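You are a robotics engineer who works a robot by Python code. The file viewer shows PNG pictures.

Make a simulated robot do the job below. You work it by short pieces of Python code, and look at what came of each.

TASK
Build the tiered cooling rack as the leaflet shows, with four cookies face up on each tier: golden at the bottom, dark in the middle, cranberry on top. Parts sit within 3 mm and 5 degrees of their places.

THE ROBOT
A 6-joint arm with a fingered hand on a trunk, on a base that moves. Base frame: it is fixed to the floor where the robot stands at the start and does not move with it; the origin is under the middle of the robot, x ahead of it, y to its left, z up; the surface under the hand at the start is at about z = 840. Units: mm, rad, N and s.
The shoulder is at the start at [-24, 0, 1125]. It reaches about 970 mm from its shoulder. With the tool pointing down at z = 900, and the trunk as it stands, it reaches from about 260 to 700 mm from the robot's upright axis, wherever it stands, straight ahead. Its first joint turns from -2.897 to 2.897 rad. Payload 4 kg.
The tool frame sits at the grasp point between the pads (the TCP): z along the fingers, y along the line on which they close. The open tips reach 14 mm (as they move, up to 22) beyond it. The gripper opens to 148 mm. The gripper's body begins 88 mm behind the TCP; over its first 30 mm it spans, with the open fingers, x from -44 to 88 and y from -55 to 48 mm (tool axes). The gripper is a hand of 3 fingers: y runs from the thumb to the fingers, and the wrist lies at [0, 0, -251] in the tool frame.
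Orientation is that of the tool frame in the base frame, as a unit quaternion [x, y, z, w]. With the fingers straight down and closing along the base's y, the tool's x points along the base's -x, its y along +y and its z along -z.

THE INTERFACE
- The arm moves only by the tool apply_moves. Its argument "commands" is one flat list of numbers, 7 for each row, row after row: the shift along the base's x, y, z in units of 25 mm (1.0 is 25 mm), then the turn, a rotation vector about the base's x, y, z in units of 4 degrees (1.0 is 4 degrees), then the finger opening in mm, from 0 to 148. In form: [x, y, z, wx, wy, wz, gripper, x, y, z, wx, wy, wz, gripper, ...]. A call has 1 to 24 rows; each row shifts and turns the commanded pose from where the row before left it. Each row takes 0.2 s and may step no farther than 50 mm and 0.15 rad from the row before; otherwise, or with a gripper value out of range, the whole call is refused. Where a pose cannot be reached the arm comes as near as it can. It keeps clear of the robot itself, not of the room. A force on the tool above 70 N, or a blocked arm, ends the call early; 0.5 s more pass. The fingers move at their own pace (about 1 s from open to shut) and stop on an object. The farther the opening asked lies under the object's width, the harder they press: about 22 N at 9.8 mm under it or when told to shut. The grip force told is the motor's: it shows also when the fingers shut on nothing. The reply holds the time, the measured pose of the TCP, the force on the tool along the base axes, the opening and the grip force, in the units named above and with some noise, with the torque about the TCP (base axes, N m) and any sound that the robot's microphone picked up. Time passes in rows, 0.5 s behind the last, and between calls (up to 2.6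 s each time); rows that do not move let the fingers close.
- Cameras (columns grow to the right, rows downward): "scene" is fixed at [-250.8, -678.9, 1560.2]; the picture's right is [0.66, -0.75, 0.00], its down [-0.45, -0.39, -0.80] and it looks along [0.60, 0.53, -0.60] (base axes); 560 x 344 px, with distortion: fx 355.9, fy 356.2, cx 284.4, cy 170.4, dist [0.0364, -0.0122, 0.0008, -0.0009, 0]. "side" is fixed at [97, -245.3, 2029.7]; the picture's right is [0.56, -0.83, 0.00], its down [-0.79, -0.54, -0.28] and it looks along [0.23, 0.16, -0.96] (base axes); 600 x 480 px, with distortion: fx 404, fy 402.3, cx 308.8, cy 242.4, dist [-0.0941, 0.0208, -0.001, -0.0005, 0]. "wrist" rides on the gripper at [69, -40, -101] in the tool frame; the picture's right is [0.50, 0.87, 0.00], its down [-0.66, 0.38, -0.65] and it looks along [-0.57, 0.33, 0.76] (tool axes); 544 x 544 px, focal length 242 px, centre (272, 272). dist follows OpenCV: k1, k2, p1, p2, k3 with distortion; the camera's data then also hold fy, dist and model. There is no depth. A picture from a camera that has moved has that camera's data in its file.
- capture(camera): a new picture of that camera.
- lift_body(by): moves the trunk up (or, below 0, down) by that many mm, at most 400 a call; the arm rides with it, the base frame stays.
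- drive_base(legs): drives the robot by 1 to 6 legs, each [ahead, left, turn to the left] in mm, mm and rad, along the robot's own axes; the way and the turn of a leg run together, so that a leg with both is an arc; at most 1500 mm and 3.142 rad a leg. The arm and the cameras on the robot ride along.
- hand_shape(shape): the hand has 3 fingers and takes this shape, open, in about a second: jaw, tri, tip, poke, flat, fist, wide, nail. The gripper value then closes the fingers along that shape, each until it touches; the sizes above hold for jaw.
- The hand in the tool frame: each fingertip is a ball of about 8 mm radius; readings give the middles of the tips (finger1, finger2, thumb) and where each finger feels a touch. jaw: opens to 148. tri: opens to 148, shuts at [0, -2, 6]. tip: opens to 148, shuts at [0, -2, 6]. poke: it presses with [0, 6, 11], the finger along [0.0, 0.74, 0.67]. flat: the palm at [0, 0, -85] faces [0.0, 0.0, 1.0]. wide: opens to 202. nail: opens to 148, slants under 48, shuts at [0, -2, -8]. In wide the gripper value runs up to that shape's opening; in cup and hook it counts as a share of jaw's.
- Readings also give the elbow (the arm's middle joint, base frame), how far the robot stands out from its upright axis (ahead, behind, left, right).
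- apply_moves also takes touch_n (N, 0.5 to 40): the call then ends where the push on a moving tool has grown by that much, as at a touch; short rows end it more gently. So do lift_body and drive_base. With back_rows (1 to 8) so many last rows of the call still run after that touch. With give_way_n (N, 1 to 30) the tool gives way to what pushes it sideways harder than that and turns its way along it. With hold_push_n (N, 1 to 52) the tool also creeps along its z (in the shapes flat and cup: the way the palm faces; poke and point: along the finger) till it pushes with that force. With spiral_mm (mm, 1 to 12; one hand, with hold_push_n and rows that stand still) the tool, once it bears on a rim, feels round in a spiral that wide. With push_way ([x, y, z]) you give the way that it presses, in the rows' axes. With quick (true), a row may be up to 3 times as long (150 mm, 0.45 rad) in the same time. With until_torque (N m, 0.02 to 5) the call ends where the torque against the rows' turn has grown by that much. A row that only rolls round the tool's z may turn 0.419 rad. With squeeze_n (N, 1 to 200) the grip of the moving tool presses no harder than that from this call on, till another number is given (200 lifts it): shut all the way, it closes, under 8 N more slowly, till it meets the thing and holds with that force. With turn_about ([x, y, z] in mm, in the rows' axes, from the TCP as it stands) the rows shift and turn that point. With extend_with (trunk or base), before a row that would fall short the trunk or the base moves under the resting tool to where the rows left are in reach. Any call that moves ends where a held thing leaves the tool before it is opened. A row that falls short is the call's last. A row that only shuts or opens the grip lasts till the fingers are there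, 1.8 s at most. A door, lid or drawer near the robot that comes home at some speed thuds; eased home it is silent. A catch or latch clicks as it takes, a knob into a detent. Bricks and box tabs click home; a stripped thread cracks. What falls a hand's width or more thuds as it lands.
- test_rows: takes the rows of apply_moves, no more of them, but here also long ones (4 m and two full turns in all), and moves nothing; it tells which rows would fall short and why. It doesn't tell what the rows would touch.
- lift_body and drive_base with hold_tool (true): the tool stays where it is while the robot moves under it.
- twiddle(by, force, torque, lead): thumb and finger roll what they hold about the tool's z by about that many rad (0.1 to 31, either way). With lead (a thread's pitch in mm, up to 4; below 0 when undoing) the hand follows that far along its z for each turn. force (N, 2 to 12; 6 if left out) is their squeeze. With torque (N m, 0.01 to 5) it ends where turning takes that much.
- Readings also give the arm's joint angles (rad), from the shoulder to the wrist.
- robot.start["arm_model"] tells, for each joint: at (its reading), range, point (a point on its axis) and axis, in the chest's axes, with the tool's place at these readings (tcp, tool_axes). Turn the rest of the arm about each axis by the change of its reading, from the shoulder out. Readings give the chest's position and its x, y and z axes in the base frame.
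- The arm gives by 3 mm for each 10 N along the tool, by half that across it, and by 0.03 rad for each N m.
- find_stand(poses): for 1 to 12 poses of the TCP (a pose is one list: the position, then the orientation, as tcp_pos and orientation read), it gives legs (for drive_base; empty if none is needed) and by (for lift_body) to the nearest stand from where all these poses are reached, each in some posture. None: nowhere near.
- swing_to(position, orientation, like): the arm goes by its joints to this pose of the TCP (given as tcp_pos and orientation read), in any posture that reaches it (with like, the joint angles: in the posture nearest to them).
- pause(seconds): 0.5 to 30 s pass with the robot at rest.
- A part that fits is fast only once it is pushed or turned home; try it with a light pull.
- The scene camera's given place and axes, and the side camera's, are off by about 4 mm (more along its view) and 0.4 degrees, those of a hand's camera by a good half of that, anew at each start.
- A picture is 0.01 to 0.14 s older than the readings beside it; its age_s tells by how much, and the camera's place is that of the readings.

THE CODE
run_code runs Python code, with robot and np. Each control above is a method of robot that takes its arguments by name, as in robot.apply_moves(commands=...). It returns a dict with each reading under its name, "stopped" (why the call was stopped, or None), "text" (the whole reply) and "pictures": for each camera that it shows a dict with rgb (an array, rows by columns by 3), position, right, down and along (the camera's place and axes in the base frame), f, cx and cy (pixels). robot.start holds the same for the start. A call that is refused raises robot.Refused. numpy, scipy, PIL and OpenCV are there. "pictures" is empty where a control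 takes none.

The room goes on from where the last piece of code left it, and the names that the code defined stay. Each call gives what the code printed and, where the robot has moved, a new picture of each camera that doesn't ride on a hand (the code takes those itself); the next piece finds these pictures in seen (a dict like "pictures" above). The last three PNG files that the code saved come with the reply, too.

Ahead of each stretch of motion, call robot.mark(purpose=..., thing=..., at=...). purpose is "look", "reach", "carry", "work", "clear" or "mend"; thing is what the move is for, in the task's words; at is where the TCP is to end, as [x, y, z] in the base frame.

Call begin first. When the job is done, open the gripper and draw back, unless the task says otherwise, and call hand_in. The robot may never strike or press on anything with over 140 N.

Request:
begin()

```text
The code runs in /workdir/runs/start0.
time_s: 0.0
tcp_pos: [326.9, -111.8, 1174.2]
orientation: [0.0, 1.0, 0.0, 0.0]
contact_force: [-0.2, 0.4, -0.5]
wrist_torque: [-0.01, 0.0, 0.02]
width: 147.8
gripper_force: 0.0
shape: jaw
fingertips: [[70.7, 40.7, 6.7], [-70.8, 41.3, 6.7], [0.2, -81.0, 5.8]]
joint angles: [0.347, -0.148, 0.0, 1.922, 0.047, 1.244, -1.93]
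elbow: [8.4, 5.5, 1498.1]
trunk travel left (down, up): [-275.0, 42.0]
robot x, y, heading: [0.2, 2.9, 0.003]
stands out: [410.0, 278.0, 353.0, 260.0]
chest position: [-54.7, -1.1, 1129.8]
chest axes: [[0.9912, 0.0, -0.1322], [0.0, 1.0, 0.0], [0.1322, 0.0, 0.9912]]
at 0 s; pictures: scene, side
```

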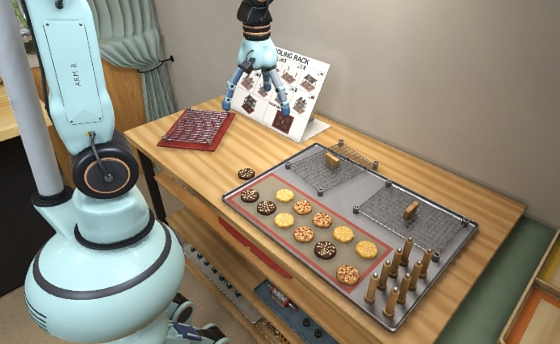

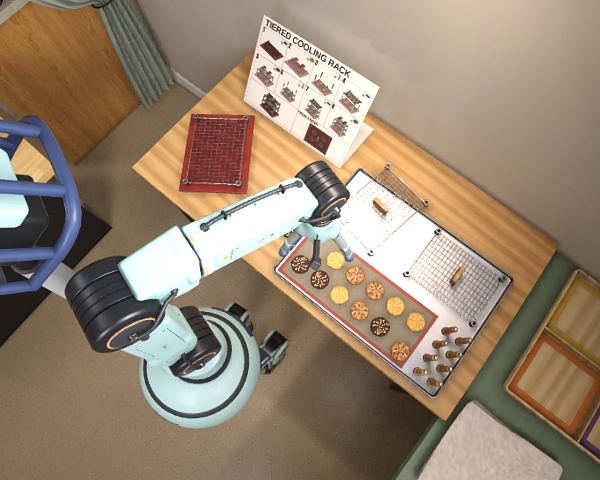

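```python
from PIL import Image
import cv2, json
print(robot.start.keys())
print({k:v for k,v in robot.start.items() if k not in('pictures','text')})
def up(p,name,box=None,s=3):
    im=Image.fromarray(p['rgb'] if isinstance(p,dict) else p)
    if box: im=im.crop(box)
    im=im.resize((int(im.width*s),int(im.height*s)),Image.LANCZOS); im.save(name)
w=robot.capture(camera='wrist')
print(w.keys()); print({k:v for k,v in w['pictures']['wrist'].items() if k!='rgb'})
up(w['pictures']['wrist'],'w.png',s=2)
P=robot.start['pictures']
for c in P: print(c,{k:v for k,v in P[c].items() if k!='rgb'})
up(P['side'],'a.png',(230,0,400,180),6)
up(P['scene'],'b.png',(120,20,540,344),3)
```

```text
dict_keys(['stopped', 'text', 'time_s', 'tcp_pos', 'orientation', 'contact_force', 'wrist_torque', 'width', 'gripper_force', 'shape', 'fingertips', 'joint angles', 'elbow', 'trunk travel left (down, up)', 'robot x, y, heading', 'stands out', 'chest position', 'chest axes', 'pictures', 'arm_model'])
{'stopped': None, 'time_s': 0.0, 'tcp_pos': [326.9, -111.8, 1174.2], 'orientation': [0.0, 1.0, 0.0, 0.0], 'contact_force': [-0.2, 0.4, -0.5], 'wrist_torque': [-0.01, 0.0, 0.02], 'width': 147.8, 'gripper_force': 0.0, 'shape': 'jaw', 'fingertips': [[70.7, 40.7, 6.7], [-70.8, 41.3, 6.7], [0.2, -81.0, 5.8]], 'joint angles': [0.347, -0.148, 0.0, 1.922, 0.047, 1.244, -1.93], 'elbow': [8.4, 5.5, 1498.1], 'trunk travel left (down, up)': [-275.0, 42.0], 'robot x, y, heading': [0.2, 2.9, 0.003], 'stands out': [410.0, 278.0, 353.0, 260.0], 'chest position': [-54.7, -1.1, 1129.8], 'chest axes': [[0.9912, 0.0, -0.1322], [0.0, 1.0, 0.0], [0.1322, 0.0, 0.9912]], 'arm_model': {'at': [0.34662, -0.14905, 0.0, 1.92213, 0.04747, 1.2439, -1.92981], 'range': [[-2.86234, 2.86234], [-1.46608, 2.05949], [0.0, 0.0], [0.03491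, 2.56563], [-2.86234, 2.86234], [-2.00713, 2.00713], [-3.00197, 3.00197]], 'point': [[30.0, 0.0, -167.5], [30.0, 0.0, 0.0], [14.3, 5.7, 111.1], [13.1, 6.1, 375.9], [122.1, -33.3, 390.9], [338.7, -111.5, 343.7], [347.9, -111.5, 274.3]], 'axis': [[0.0, 0.0, -1.0], [0.3398, 0.9405, 0.0], [0.0, 0.0, 0.0], [0.3398, 0.9405, 0.0], [0.9213, -0.3329, -0.2009], [0.3484, 0.9362, 0.0465], [0.1324, -0.0001, -0.9912]], 'slides': [False, False, False, False, False, False, False], 'tcp': [371.8, -111.5, 95.2], 'tool_axes': [[-0.9912, 0.0001, -0.1324], [0.0001, 1.0, -0.0001], [0.1324, -0.0001, -0.9912]]}}
dict_keys(['stopped', 'text', 'taken', 'pictures'])
{'position': array([ 257. , -153.1, 1274.8]), 'right': array([-0.5002,  0.866 ,  0.    ]), 'down': array([0.6546, 0.378 , 0.6547]), 'along': array([ 0.5669,  0.3275, -0.7559]), 'f': 242.2, 'cx': 272.0, 'cy': 272.0, 'age_s': 0.137}
scene {'position': array([-250.8, -678.9, 1560.2]), 'right': array([ 0.6569, -0.754 ,  0.    ]), 'down': array([-0.4507, -0.3926, -0.8017]), 'along': array([ 0.6045,  0.5266, -0.5977]), 'f': 355.9, 'cx': 284.4, 'cy': 170.4, 'fy': 356.2, 'dist': array([ 0.0364, -0.0122,  0.0008, -0.0009,  0.    ]), 'model': 'radial', 'age_s': 0.111}
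wrist {'position': array([ 257. , -153.1, 1274.8]), 'right': array([-0.5002,  0.866 ,  0.    ]), 'down': array([0.6546, 0.378 , 0.6547]), 'along': array([ 0.5669,  0.3275, -0.7559]), 'f': 242.2, 'cx': 272.0, 'cy': 272.0, 'age_s': 0.137}
side {'position': array([  97. , -245.3, 2029.7]), 'right': array([ 0.5608, -0.8279,  0.    ]), 'down': array([-0.7944, -0.5382, -0.2815]), 'along': array([ 0.2331,  0.1579, -0.9596]), 'f': 404.0, 'cx': 308.8, 'cy': 242.4, 'fy': 402.3, 'dist': array([-0.0941,  0.0208, -0.001 , -0.0005,  0.    ]), 'model': 'radial', 'age_s': 0.137}
at 0 s; pictures: w.png, a.png, b.png
```

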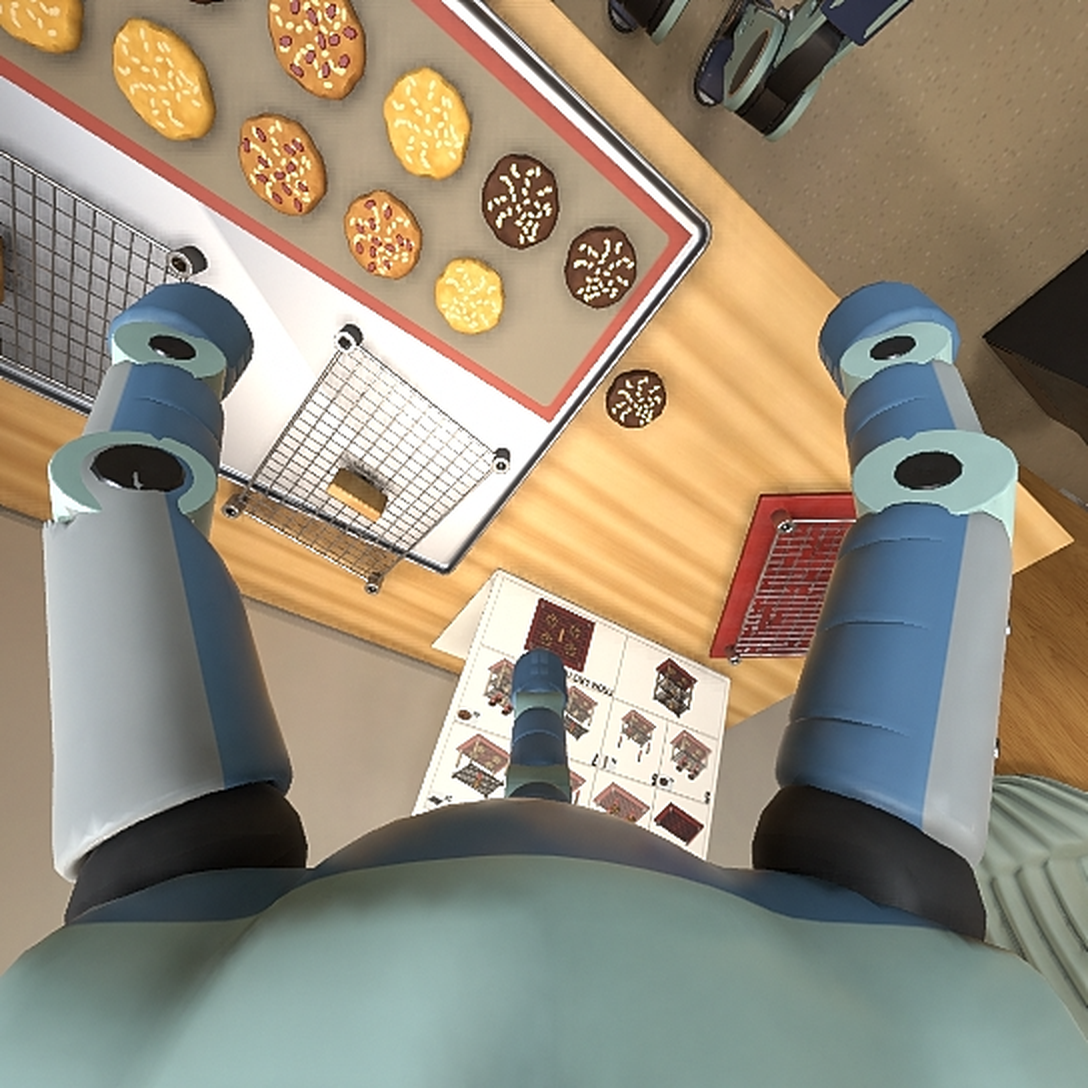

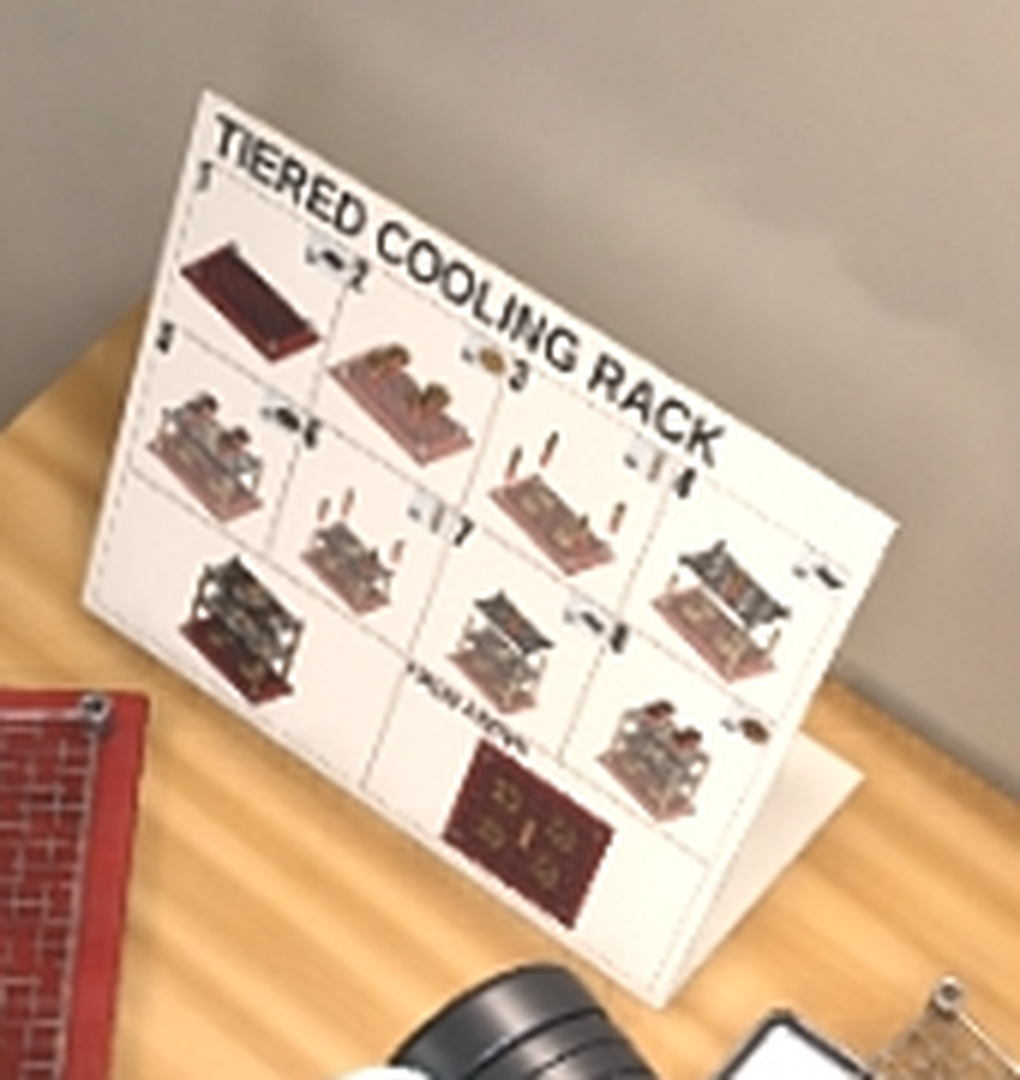

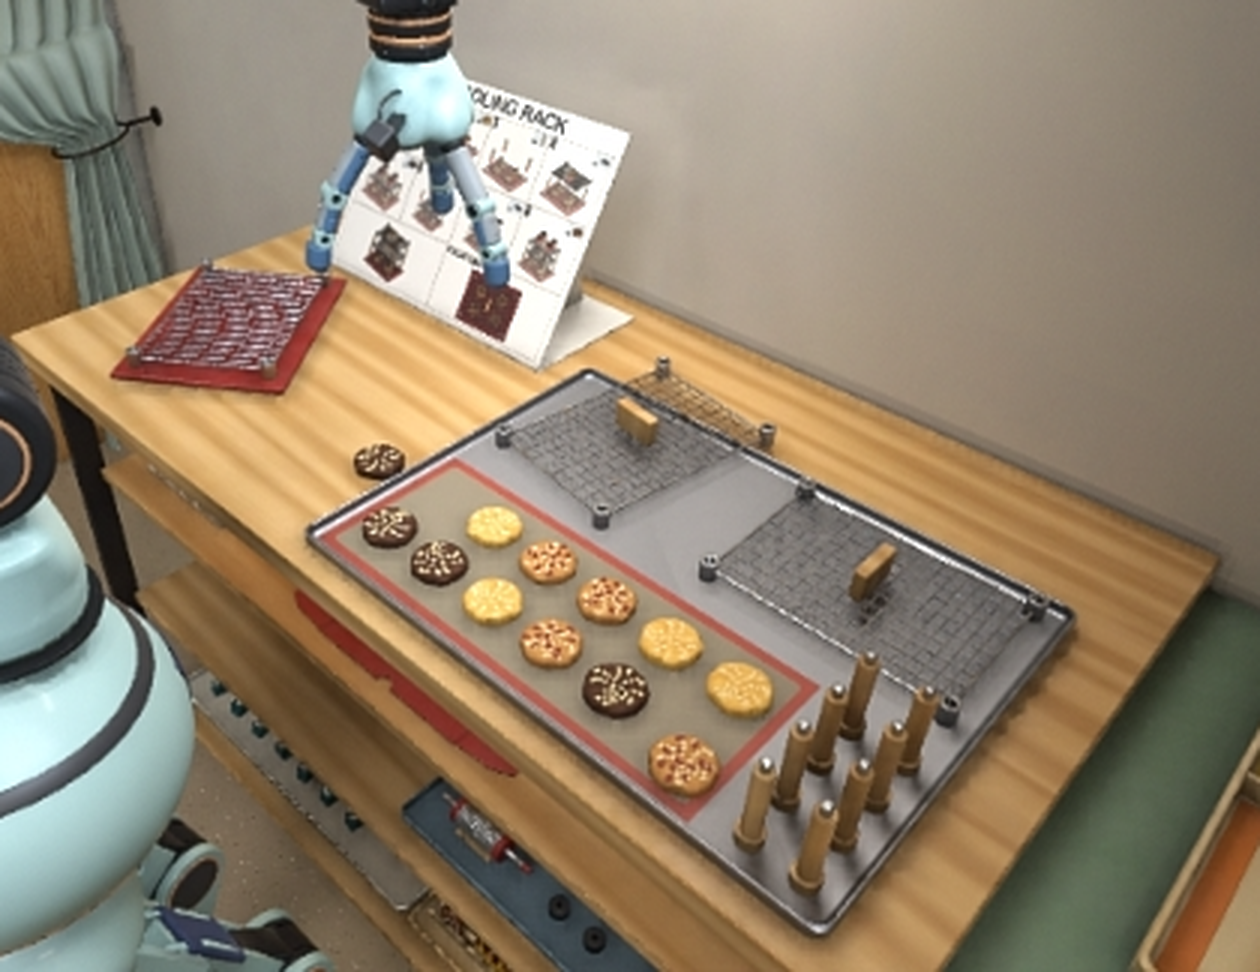

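```python
def cam(p):
    R=np.array([p['right'],p['down'],p['along']],float)
    K=np.array([[p['f'],0,p['cx']],[0,p.get('fy',p['f']),p['cy']],[0,0,1]],float)
    return R,np.array(p['position'],float),K,np.array(p.get('dist',np.zeros(5)),float)
def proj(p,X):
    R,t,K,d=cam(p); X=np.asarray(X,float); sh=X.shape[:-1]
    c=(X.reshape(-1,3)-t)@R.T
    x=c[:,0]/c[:,2]; y=c[:,1]/c[:,2]; r2=x*x+y*y
    k=1+d[0]*r2+d[1]*r2**2+d[4]*r2**3
    xd=x*k+2*d[2]*x*y+d[3]*(r2+2*x*x); yd=y*k+d[2]*(r2+2*y*y)+2*d[3]*x*y
    return np.stack([K[0,0]*xd+K[0,2],K[1,1]*yd+K[1,2]],-1).reshape(*sh,2)
def ray(p,uv):
    R,t,K,d=cam(p)
    n=cv2.undistortPoints(np.array(uv,float).reshape(-1,1,2),K,d).reshape(2)
    v=R.T@np.array([n[0],n[1],1.]); return t,v/np.linalg.norm(v)
def onz(p,uv,z):
    t,v=ray(p,uv); return t+v*(z-t[2])/v[2]
def tri(*obs):
    A=np.zeros((3,3));b=np.zeros(3);rs=[]
    for p,uv in obs:
        t,v=ray(p,uv); M=np.eye(3)-np.outer(v,v); A+=M;b+=M@t; rs.append((t,M))
    X=np.linalg.solve(A,b); return X,[round(float(np.linalg.norm(M@(X-t))),1) for t,M in rs]
def avg(c,n=8):
    ps=[robot.capture(camera=c)['pictures'][c] for _ in range(n)]
    p=dict(ps[-1]); p['rgb']=np.clip(np.mean([q['rgb'].astype(float) for q in ps],0)+.5,0,255).astype(np.uint8); return p
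def ortho(p,x0,x1,y0,y1,z,s=2):
    # top view: up = +x, left = +y
    xs=np.arange(x1,x0,-1/s); ys=np.arange(y1,y0,-1/s)
    X,Y=np.meshgrid(xs,ys,indexing='ij'); uv=proj(p,np.stack([X,Y,np.full_like(X,z)],-1)).astype(np.float32)
    return cv2.remap(p['rgb'],uv[...,0],uv[...,1],cv2.INTER_CUBIC)
S0=avg('scene');D0=avg('side');W0=avg('wrist')
src=np.float32([[230+205/6,92/6],[230+898/6,524/6],[230+660/6,1008/6],[230+84/6,604/6]])-0.5
H=cv2.getPerspectiveTransform(src,np.float32([[0,0],[1200,0],[1200,900],[0,900]]))
Image.fromarray(cv2.warpPerspective(D0['rgb'],H,(1200,900),flags=cv2.INTER_LANCZOS4)).save('a.png')
up(D0,'b.png',(260,150,530,420),4.5)
up(np.rot90(W0['rgb'][270:440,190:380],2).copy(),'c.png',None,6)
print(robot.capture(camera='side')['text'])
```

```text
taken
at 0 s; pictures: a.png, b.png, c.png
```

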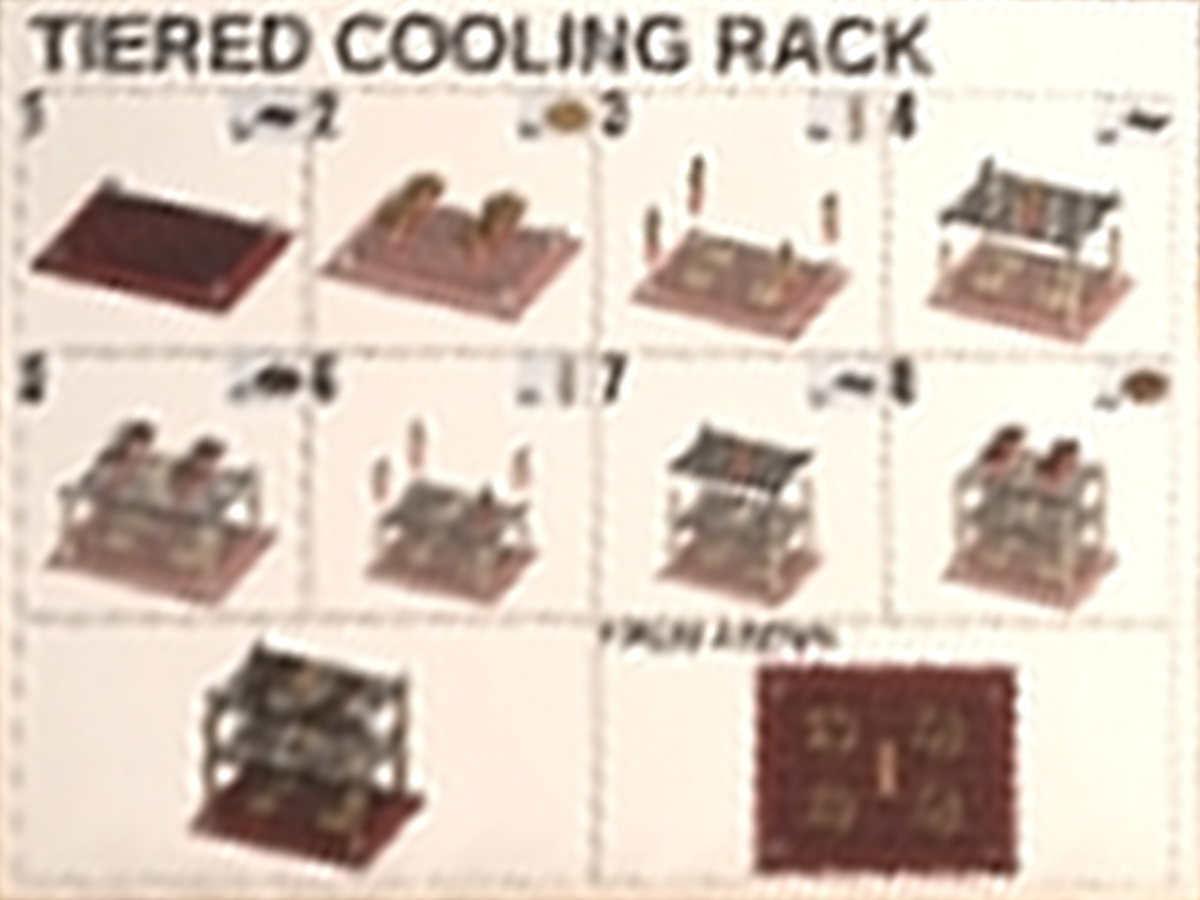

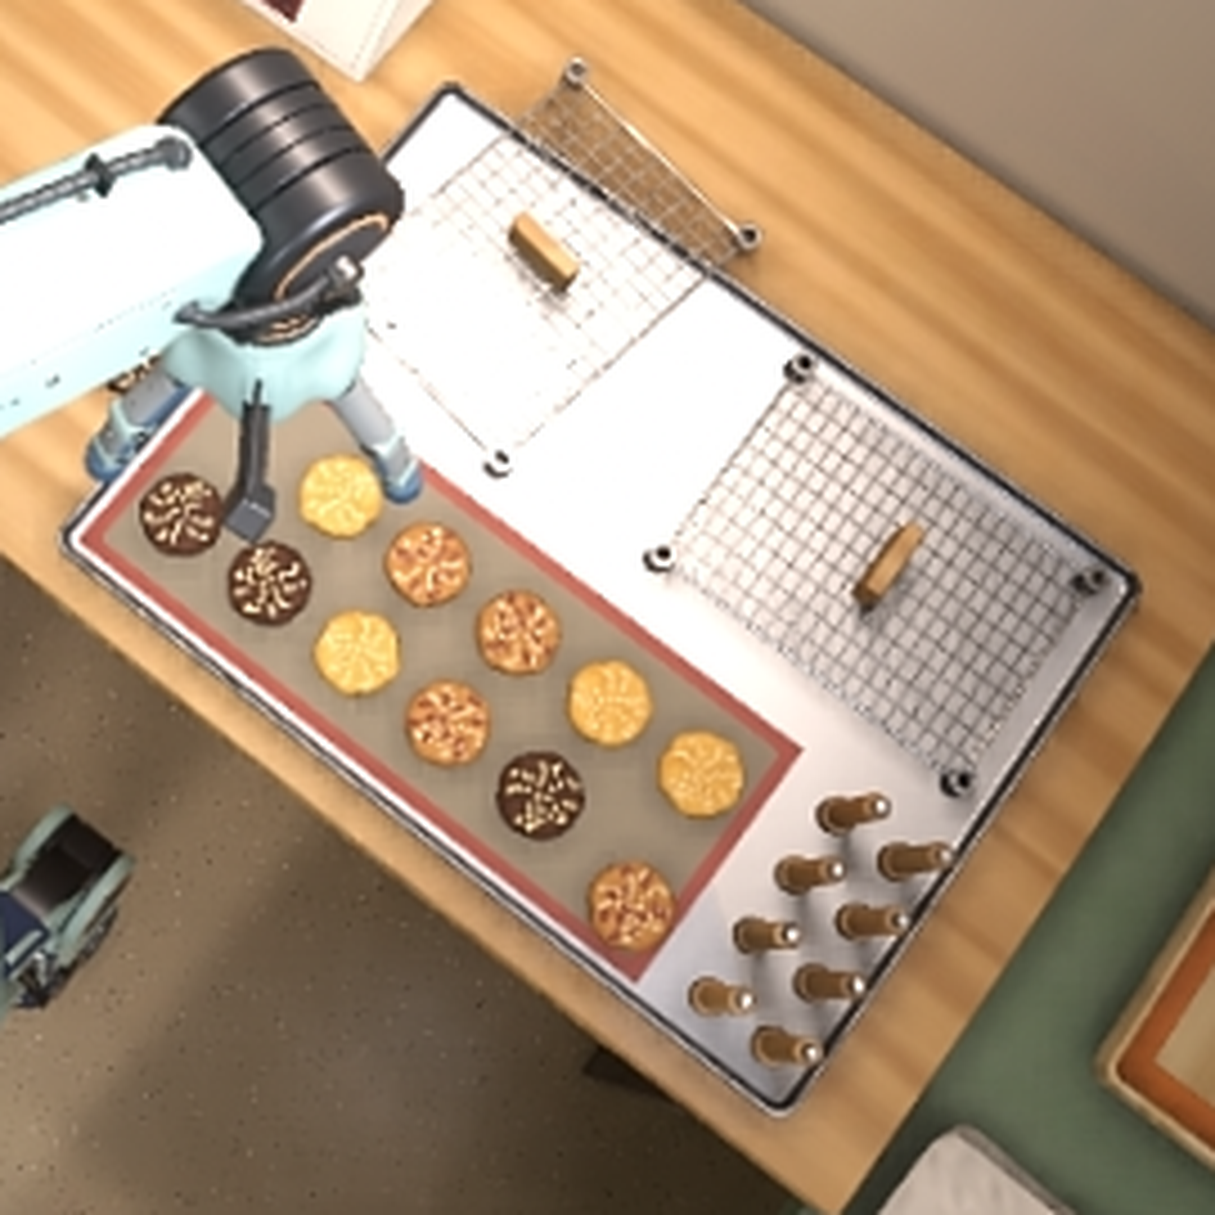

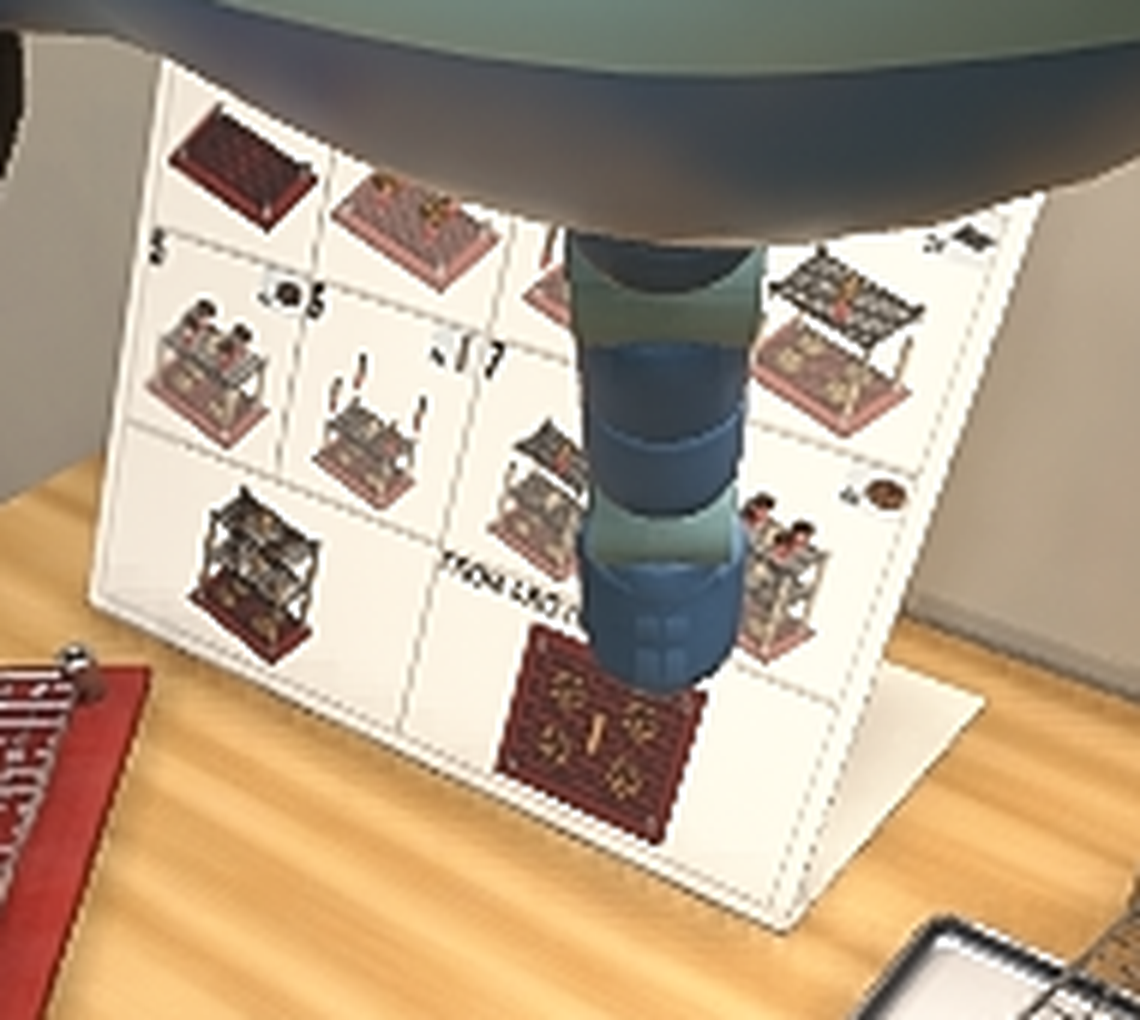

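```python
def grid(im,x1,y1,s,step=50,col=(0,255,255)):
    im=im.copy()
    for x in np.arange(np.floor(x1/step)*step,x1-im.shape[0]/s,-step):
        r=int(round((x1-x)*s)); cv2.line(im,(0,r),(12,r),col,1); cv2.putText(im,str(int(x)),(14,r+4),0,0.4,col,1)
        for y in np.arange(np.floor(y1/step)*step,y1-im.shape[1]/s,-step):
            c=int(round((y1-y)*s)); cv2.drawMarker(im,(c,r),col,cv2.MARKER_CROSS,5,1)
    for y in np.arange(np.floor(y1/step)*step,y1-im.shape[1]/s,-step):
        c=int(round((y1-y)*s)); cv2.putText(im,str(int(y)),(c-12,12),0,0.4,col,1)
    return im
for p,n in((D0,'a'),(S0,'b'),(W0,'c')):
    Image.fromarray(grid(ortho(p,220,820,-620,560,845,1.3),820,560,1.3)).save(n+'.png')
```

```text
at 0 s; pictures: a.png, b.png, c.png
```

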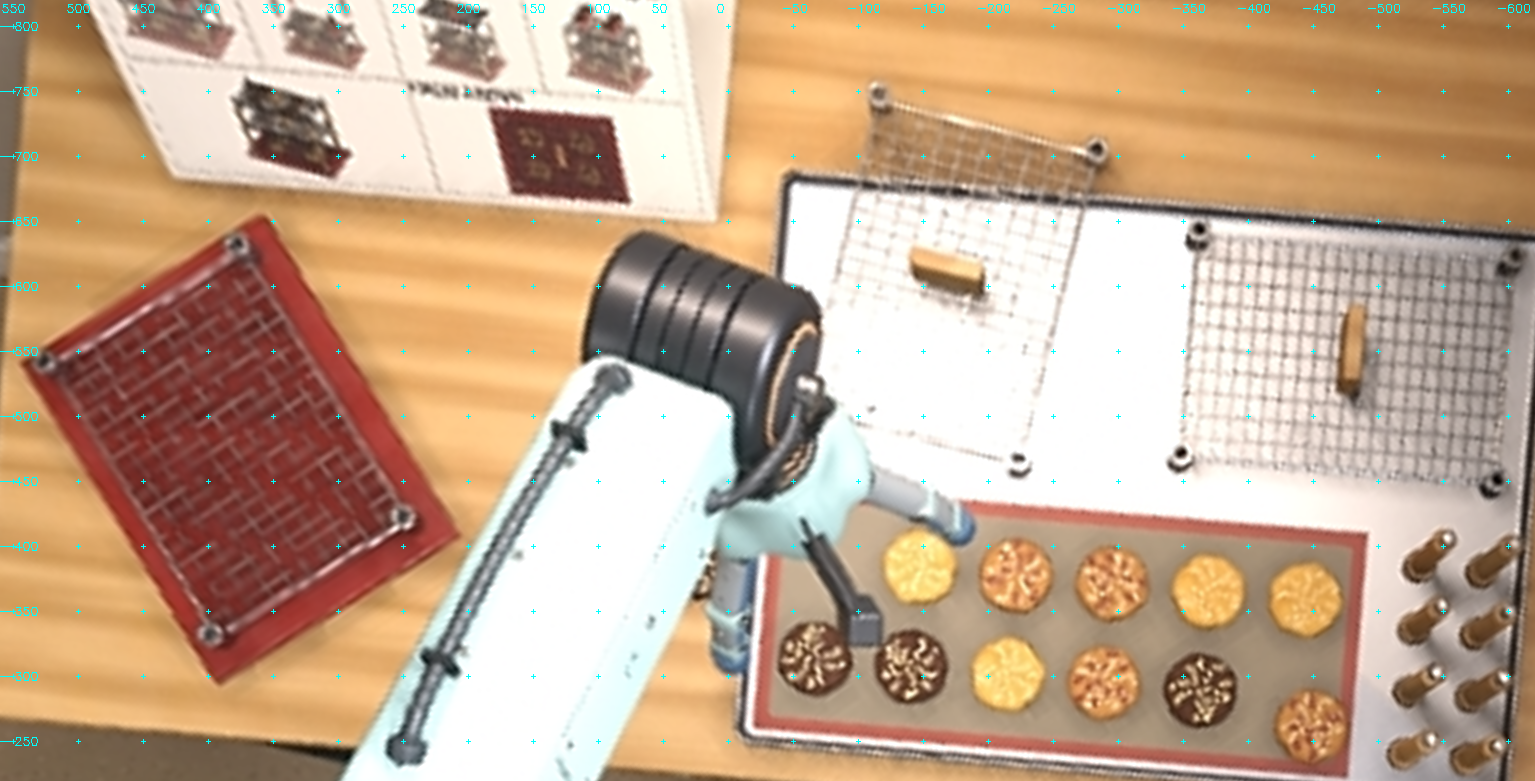

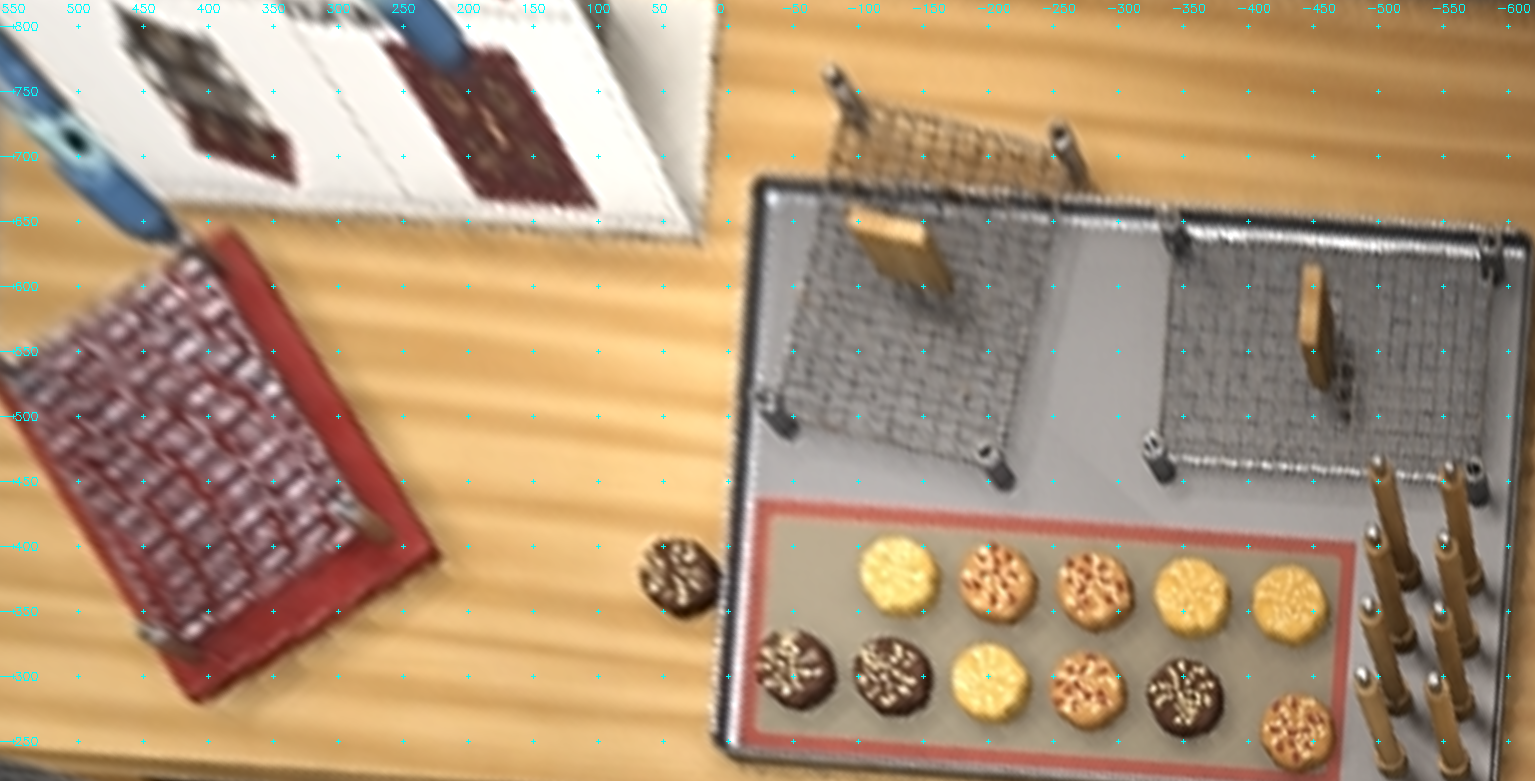

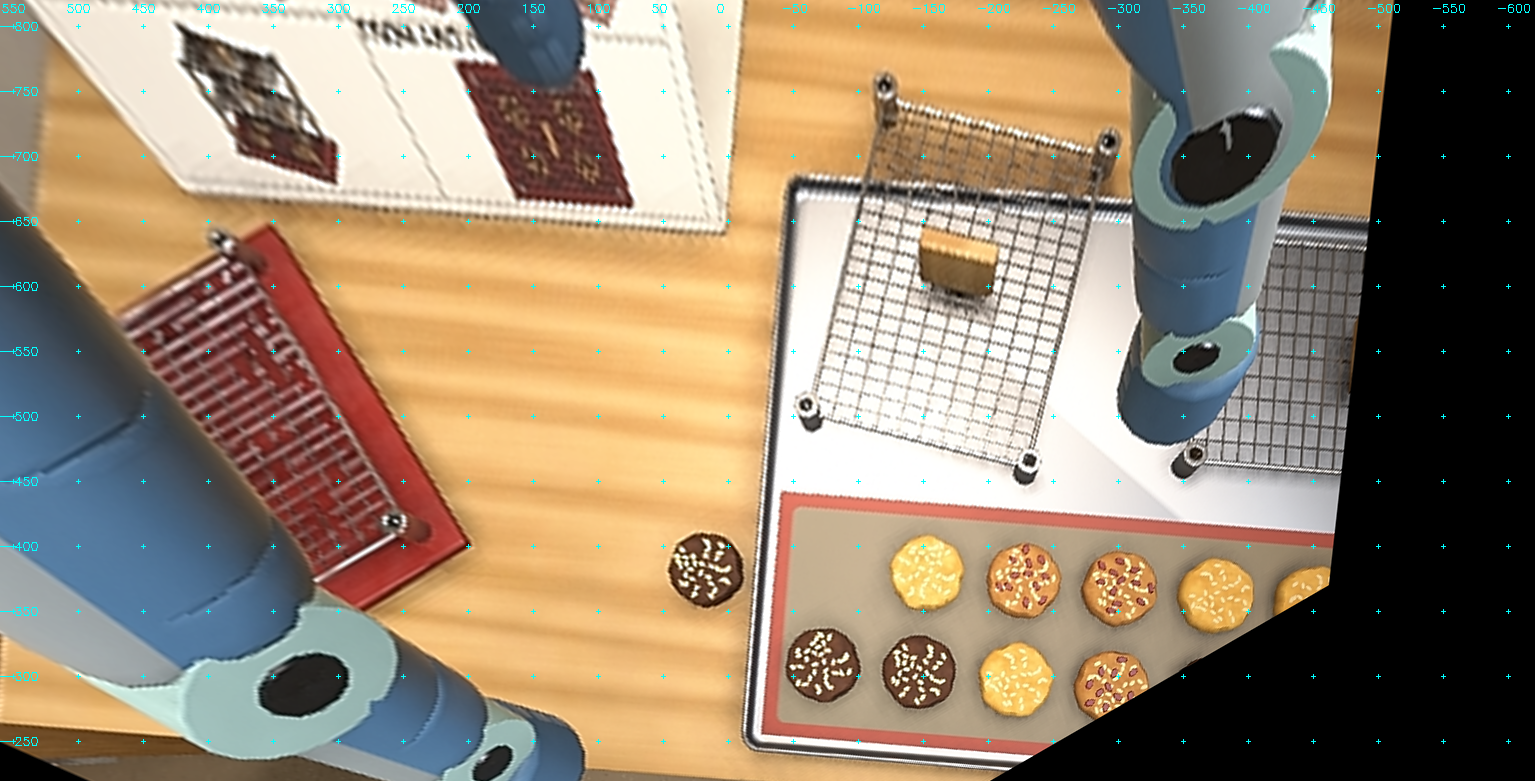

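```python
S0=avg('scene',16);D0=avg('side',16);W0=avg('wrist',16)
def tiles(lst,name,cols=3):
    ims=[]
    for p,box,s in lst:
        im=Image.fromarray(p['rgb']).crop(box); ims.append(im.resize((int(im.width*s),int(im.height*s)),Image.BICUBIC))
    w=max(i.width for i in ims);h=max(i.height for i in ims); rows=(len(ims)+cols-1)//cols
    o=Image.new('RGB',(w*cols,h*rows))
    for k,i in enumerate(ims): o.paste(i,((k%cols)*w,(k//cols)*h))
    o.save(name)
up(S0,'a.png',(350,225,450,325),11)
up(S0,'b.png',(150,95,245,160),13)
tiles([(W0,(372,243,412,283),10),(W0,(347,308,387,348),10),(W0,(154,150,194,190),10),(W0,(72,110,112,150),10),(W0,(230,210,270,250),10),(W0,(158,225,198,265),10)],'c.png')
from scipy.spatial.transform import Rotation as Rot
def Q(yaw): return (Rot.from_euler('z',yaw,degrees=True)*Rot.from_quat([0,1,0,0])).as_quat().tolist()
poses=[[632,378,930]+Q(0),[541,524,930]+Q(0),[632,378,1100]+Q(0),[541,524,1100]+Q(0),[385,-575,900]+Q(0),[545,-475,880]+Q(0),[305,-70,850]+Q(0),[240,-520,900]+Q(0),[305,-70,1000]+Q(0),[480,388,1150]+Q(0)]
print(robot.find_stand(poses=poses))
```

```text
{'stopped': None, 'text': 'legs: None\nby: None', 'legs': None, 'by': None, 'pictures': {}}
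at 0 s; pictures: scene, side, a.png, b.png, c.png
```

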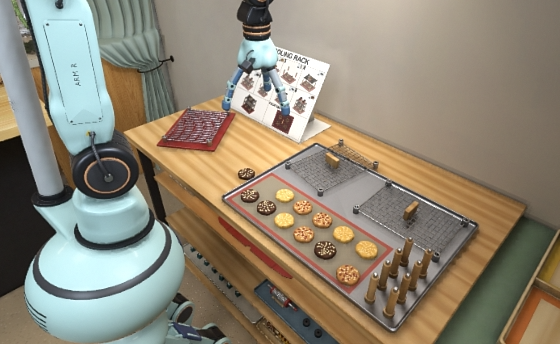

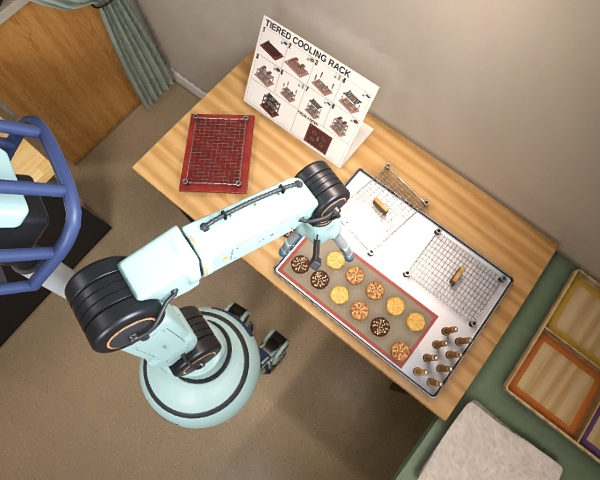

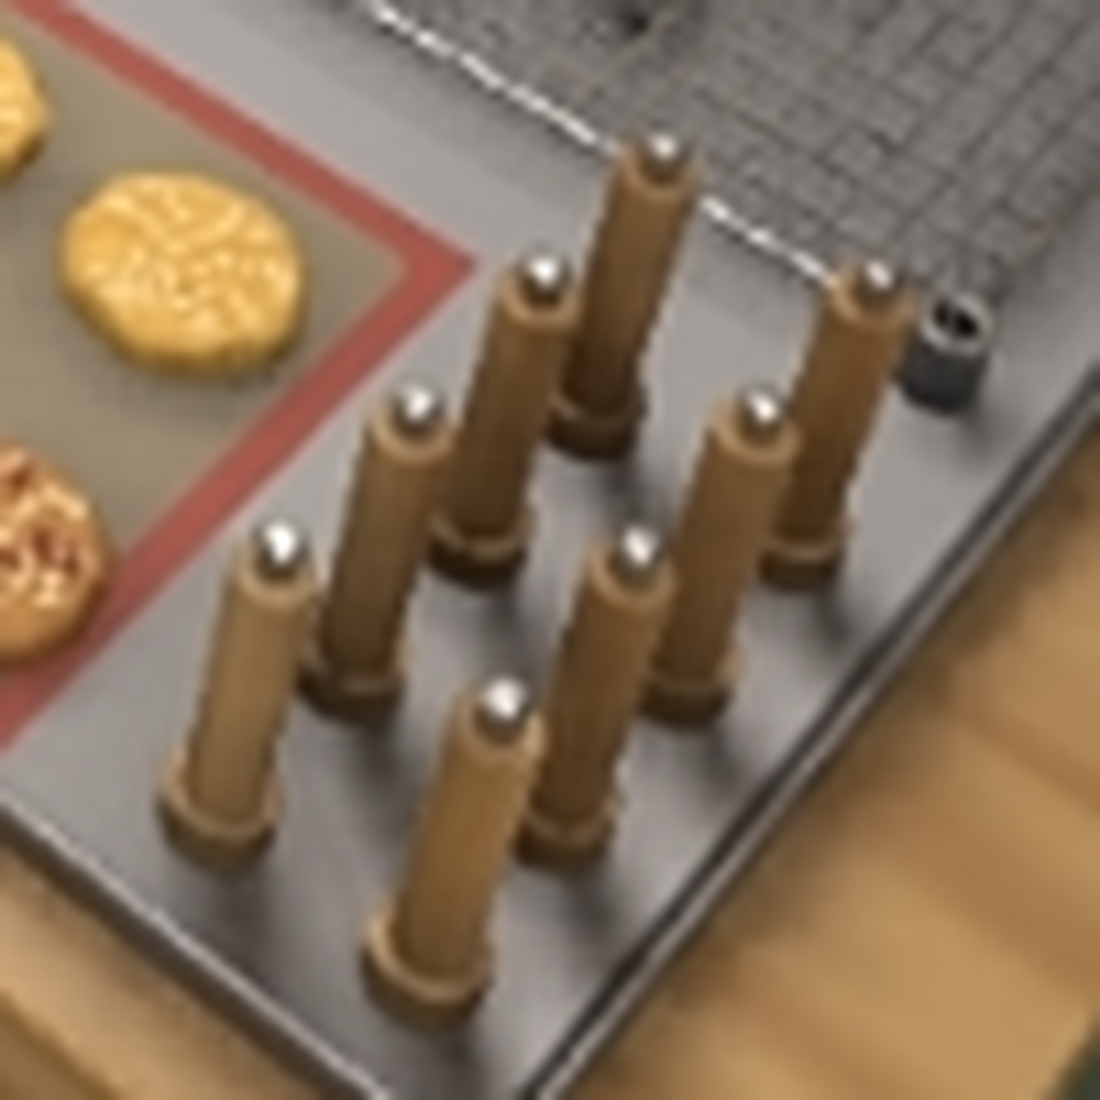

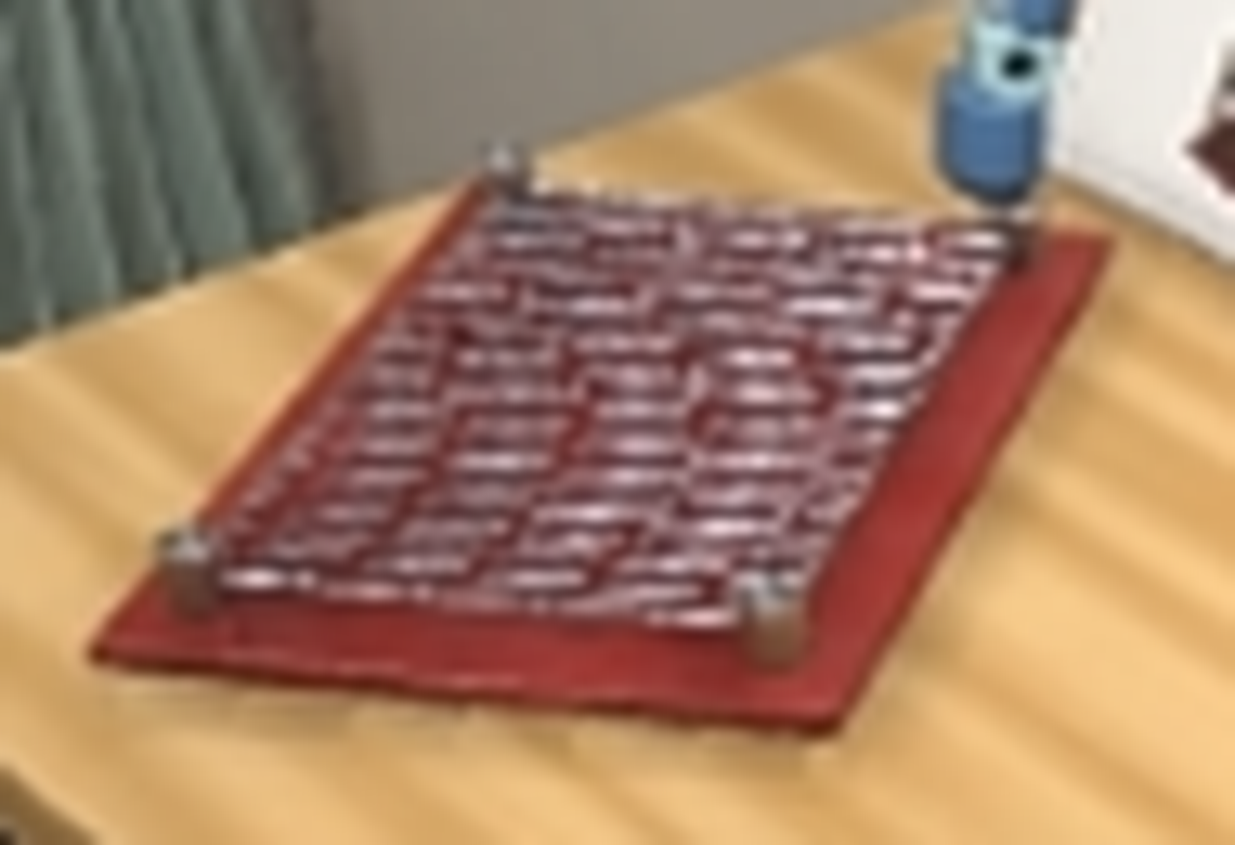

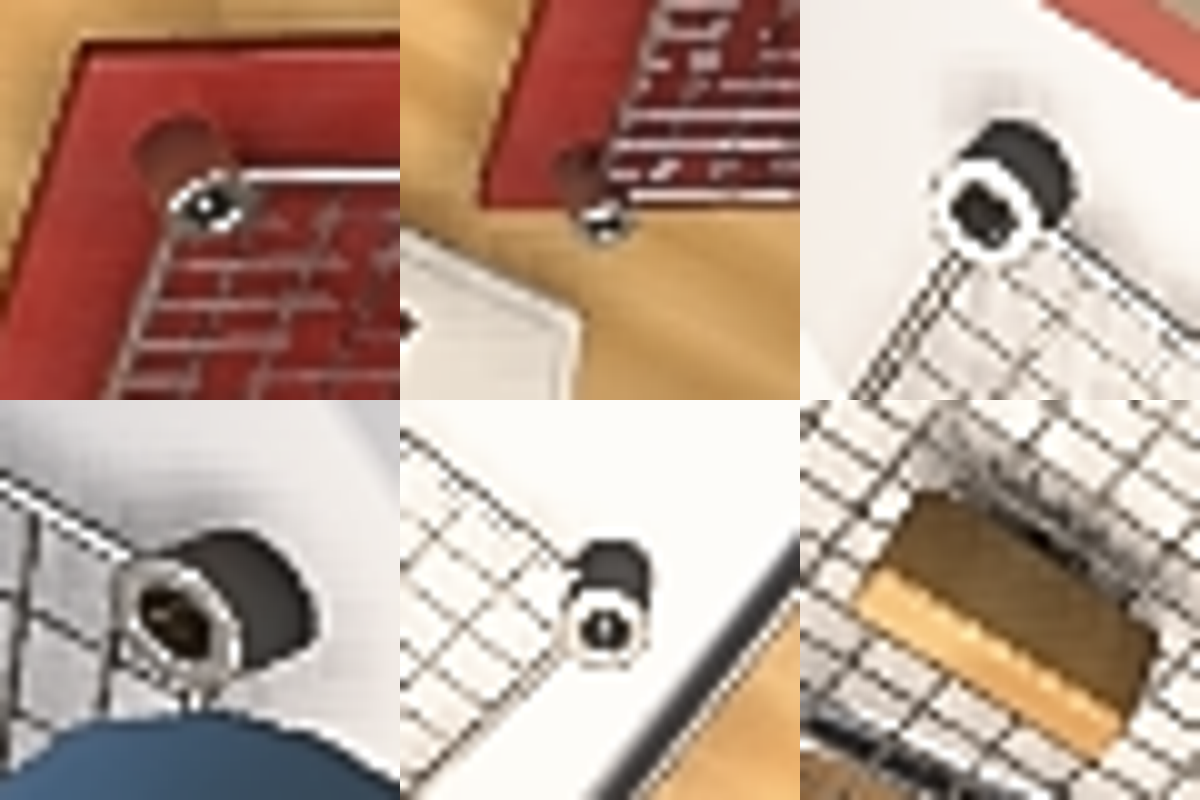

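```python
def fs(ps):
    r=robot.find_stand(poses=ps); return r['legs'],r['by']
for p in poses: print(p[:3],fs([p]))
print('rack',fs(poses[:4]+[poses[9]]))
print('tray',fs(poses[4:9]))
print('both',fs(poses[:4]+poses[6:7]+poses[8:]))
def rowto(p0,p1,w=[0,0,0],g=100): return list((np.array(p1)-np.array(p0))/25)+list(np.array(w)/4)+[g]
p0=robot.start['tcp_pos']
for p in poses[:6]: print(robot.test_rows(commands=rowto(p0,p[:3]))['text'])
```

```text
[632, 378, 930] ([[0.0, 300.0, 0.0]], 0.0)
[541, 524, 930] ([[0.0, 375.0, 0.0]], 0.0)
[632, 378, 1100] ([[525.0, 900.0, 0.0]], 0.0)
[541, 524, 1100] ([[0.0, 450.0, 0.0]], 0.0)
[385, -575, 900] ([[-75.0, -300.0, 0.0]], 0.0)
[545, -475, 880] ([[-75.0, -375.0, 0.0]], 0.0)
[305, -70, 850] ([], 0.0)
[240, -520, 900] ([], 0.0)
[305, -70, 1000] ([], 0.0)
[480, 388, 1150] ([[0.0, 300.0, 0.0]], 0.0)
rack ([[0.0, 375.0, 0.0], [0.0, 0.0, -1.047]], 0.0)
tray ([[-75.0, -300.0, 0.0]], 0.0)
both ([[0.0, 375.0, 0.0], [0.0, 0.0, -1.047]], 0.0)
would fall short: row 1 (row 1: the arm is stretched; short by 45.0 mm and 0.0 rad; no clear posture reaches the last pose from here; it does with the base 71.0 mm ahead and 71.0 to the left; it does with the tool turned by [0.367, -0.367, 0.0] rad about the base axes; with extend_with the robot looks for a place from which the rows are in reach)
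fingertips at the last pose, as now bent (base frame): [[561.0, 419.0, 924.0], [703.0, 419.0, 924.0], [632.0, 296.0, 924.0]]
would fall short: row 1 (row 1: the arm is stretched; short by 61.0 mm and 0.0 rad; no clear posture reaches the last pose from here; it does with the base 71.0 mm ahead and 71.0 to the left; it does with the tool turned by [0.367, -0.367, 0.0] rad about the base axes; with extend_with the robot looks for a place from which the rows are in reach)
fingertips at the last pose, as now bent (base frame): [[470.0, 565.0, 924.0], [612.0, 565.0, 924.0], [541.0, 442.0, 924.0]]
would fall short: row 1 (row 1: the arm is stretched; short by 84.0 mm and 0.0 rad; no clear posture reaches the last pose from here; it does with the base 200.0 mm ahead and 0.0 to the left; it does with the tool turned by [0.367, -0.367, 0.0] rad about the base axes; with extend_with the robot looks for a place from which the rows are in reach)
fingertips at the last pose, as now bent (base frame): [[561.0, 419.0, 1094.0], [703.0, 419.0, 1094.0], [632.0, 296.0, 1094.0]]
would fall short: row 1 (row 1: the arm is stretched; short by 100.0 mm and 0.0 rad; no clear posture reaches the last pose from here; it does with the base 141.0 mm ahead and 141.0 to the left; with extend_with the robot looks for a place from which the rows are in reach)
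fingertips at the last pose, as now bent (base frame): [[470.0, 565.0, 1094.0], [612.0, 565.0, 1094.0], [541.0, 442.0, 1094.0]]
every row is in reach
fingertips at the last pose, as now bent (base frame): [[314.0, -534.0, 894.0], [456.0, -534.0, 894.0], [385.0, -657.0, 894.0]]
would fall short: row 1 (row 1: the arm is stretched; short by 21.0 mm and 0.0 rad; no clear posture reaches the last pose from here; it does with the base 100.0 mm ahead and 0.0 to the left; it does with the tool turned by [-0.524, 0.0, 0.0] rad about the base axes; with extend_with the robot looks for a place from which the rows are in reach)
fingertips at the last pose, as now bent (base frame): [[474.0, -434.0, 874.0], [616.0, -434.0, 874.0], [545.0, -557.0, 874.0]]
at 0 s; pictures: scene, side
```

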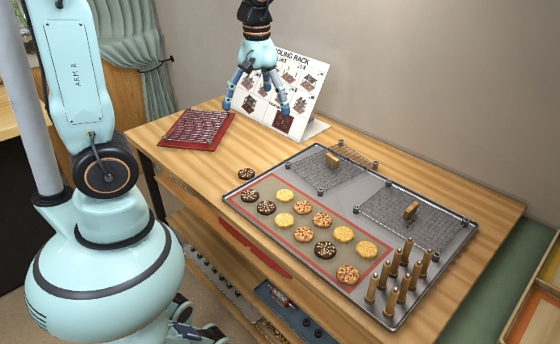

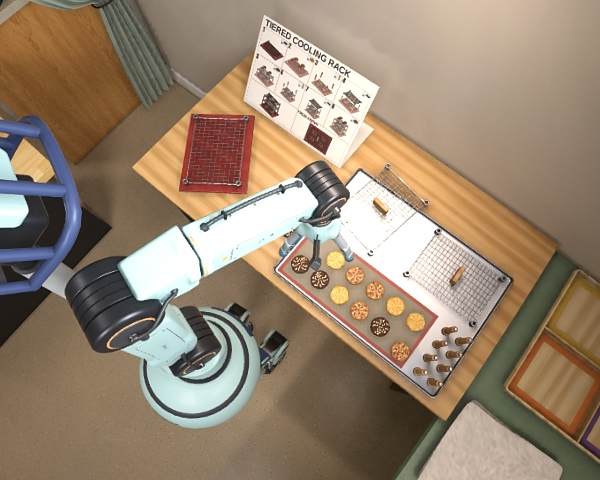

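```python
up(D0,'a.png',(120,250,360,450),5)
up(S0,'b.png',(80,150,330,344),5)
up(W0,'c.png',(280,0,544,200),4.5)
for yy in (-200,-100,0,100,200,300):
    print(yy,[ (x,fs([[x,yy,900]+Q(0)])) for x in (700,740)])
```

```text
-200 [(700, (None, None)), (740, (None, None))]
-100 [(700, (None, None)), (740, (None, None))]
0 [(700, (None, None)), (740, (None, None))]
100 [(700, (None, None)), (740, (None, None))]
200 [(700, ([[600.0, 825.0, 0.0], [0.0, 0.0, -0.262]], 0.0)), (740, ([[600.0, 825.0, 0.0]], 0.0))]
300 [(700, ([[600.0, 825.0, 0.0], [0.0, 0.0, -0.524]], 0.0)), (740, ([[600.0, 825.0, 0.0]], 0.0))]
at 0 s; pictures: scene, side, a.png, b.png, c.png
```

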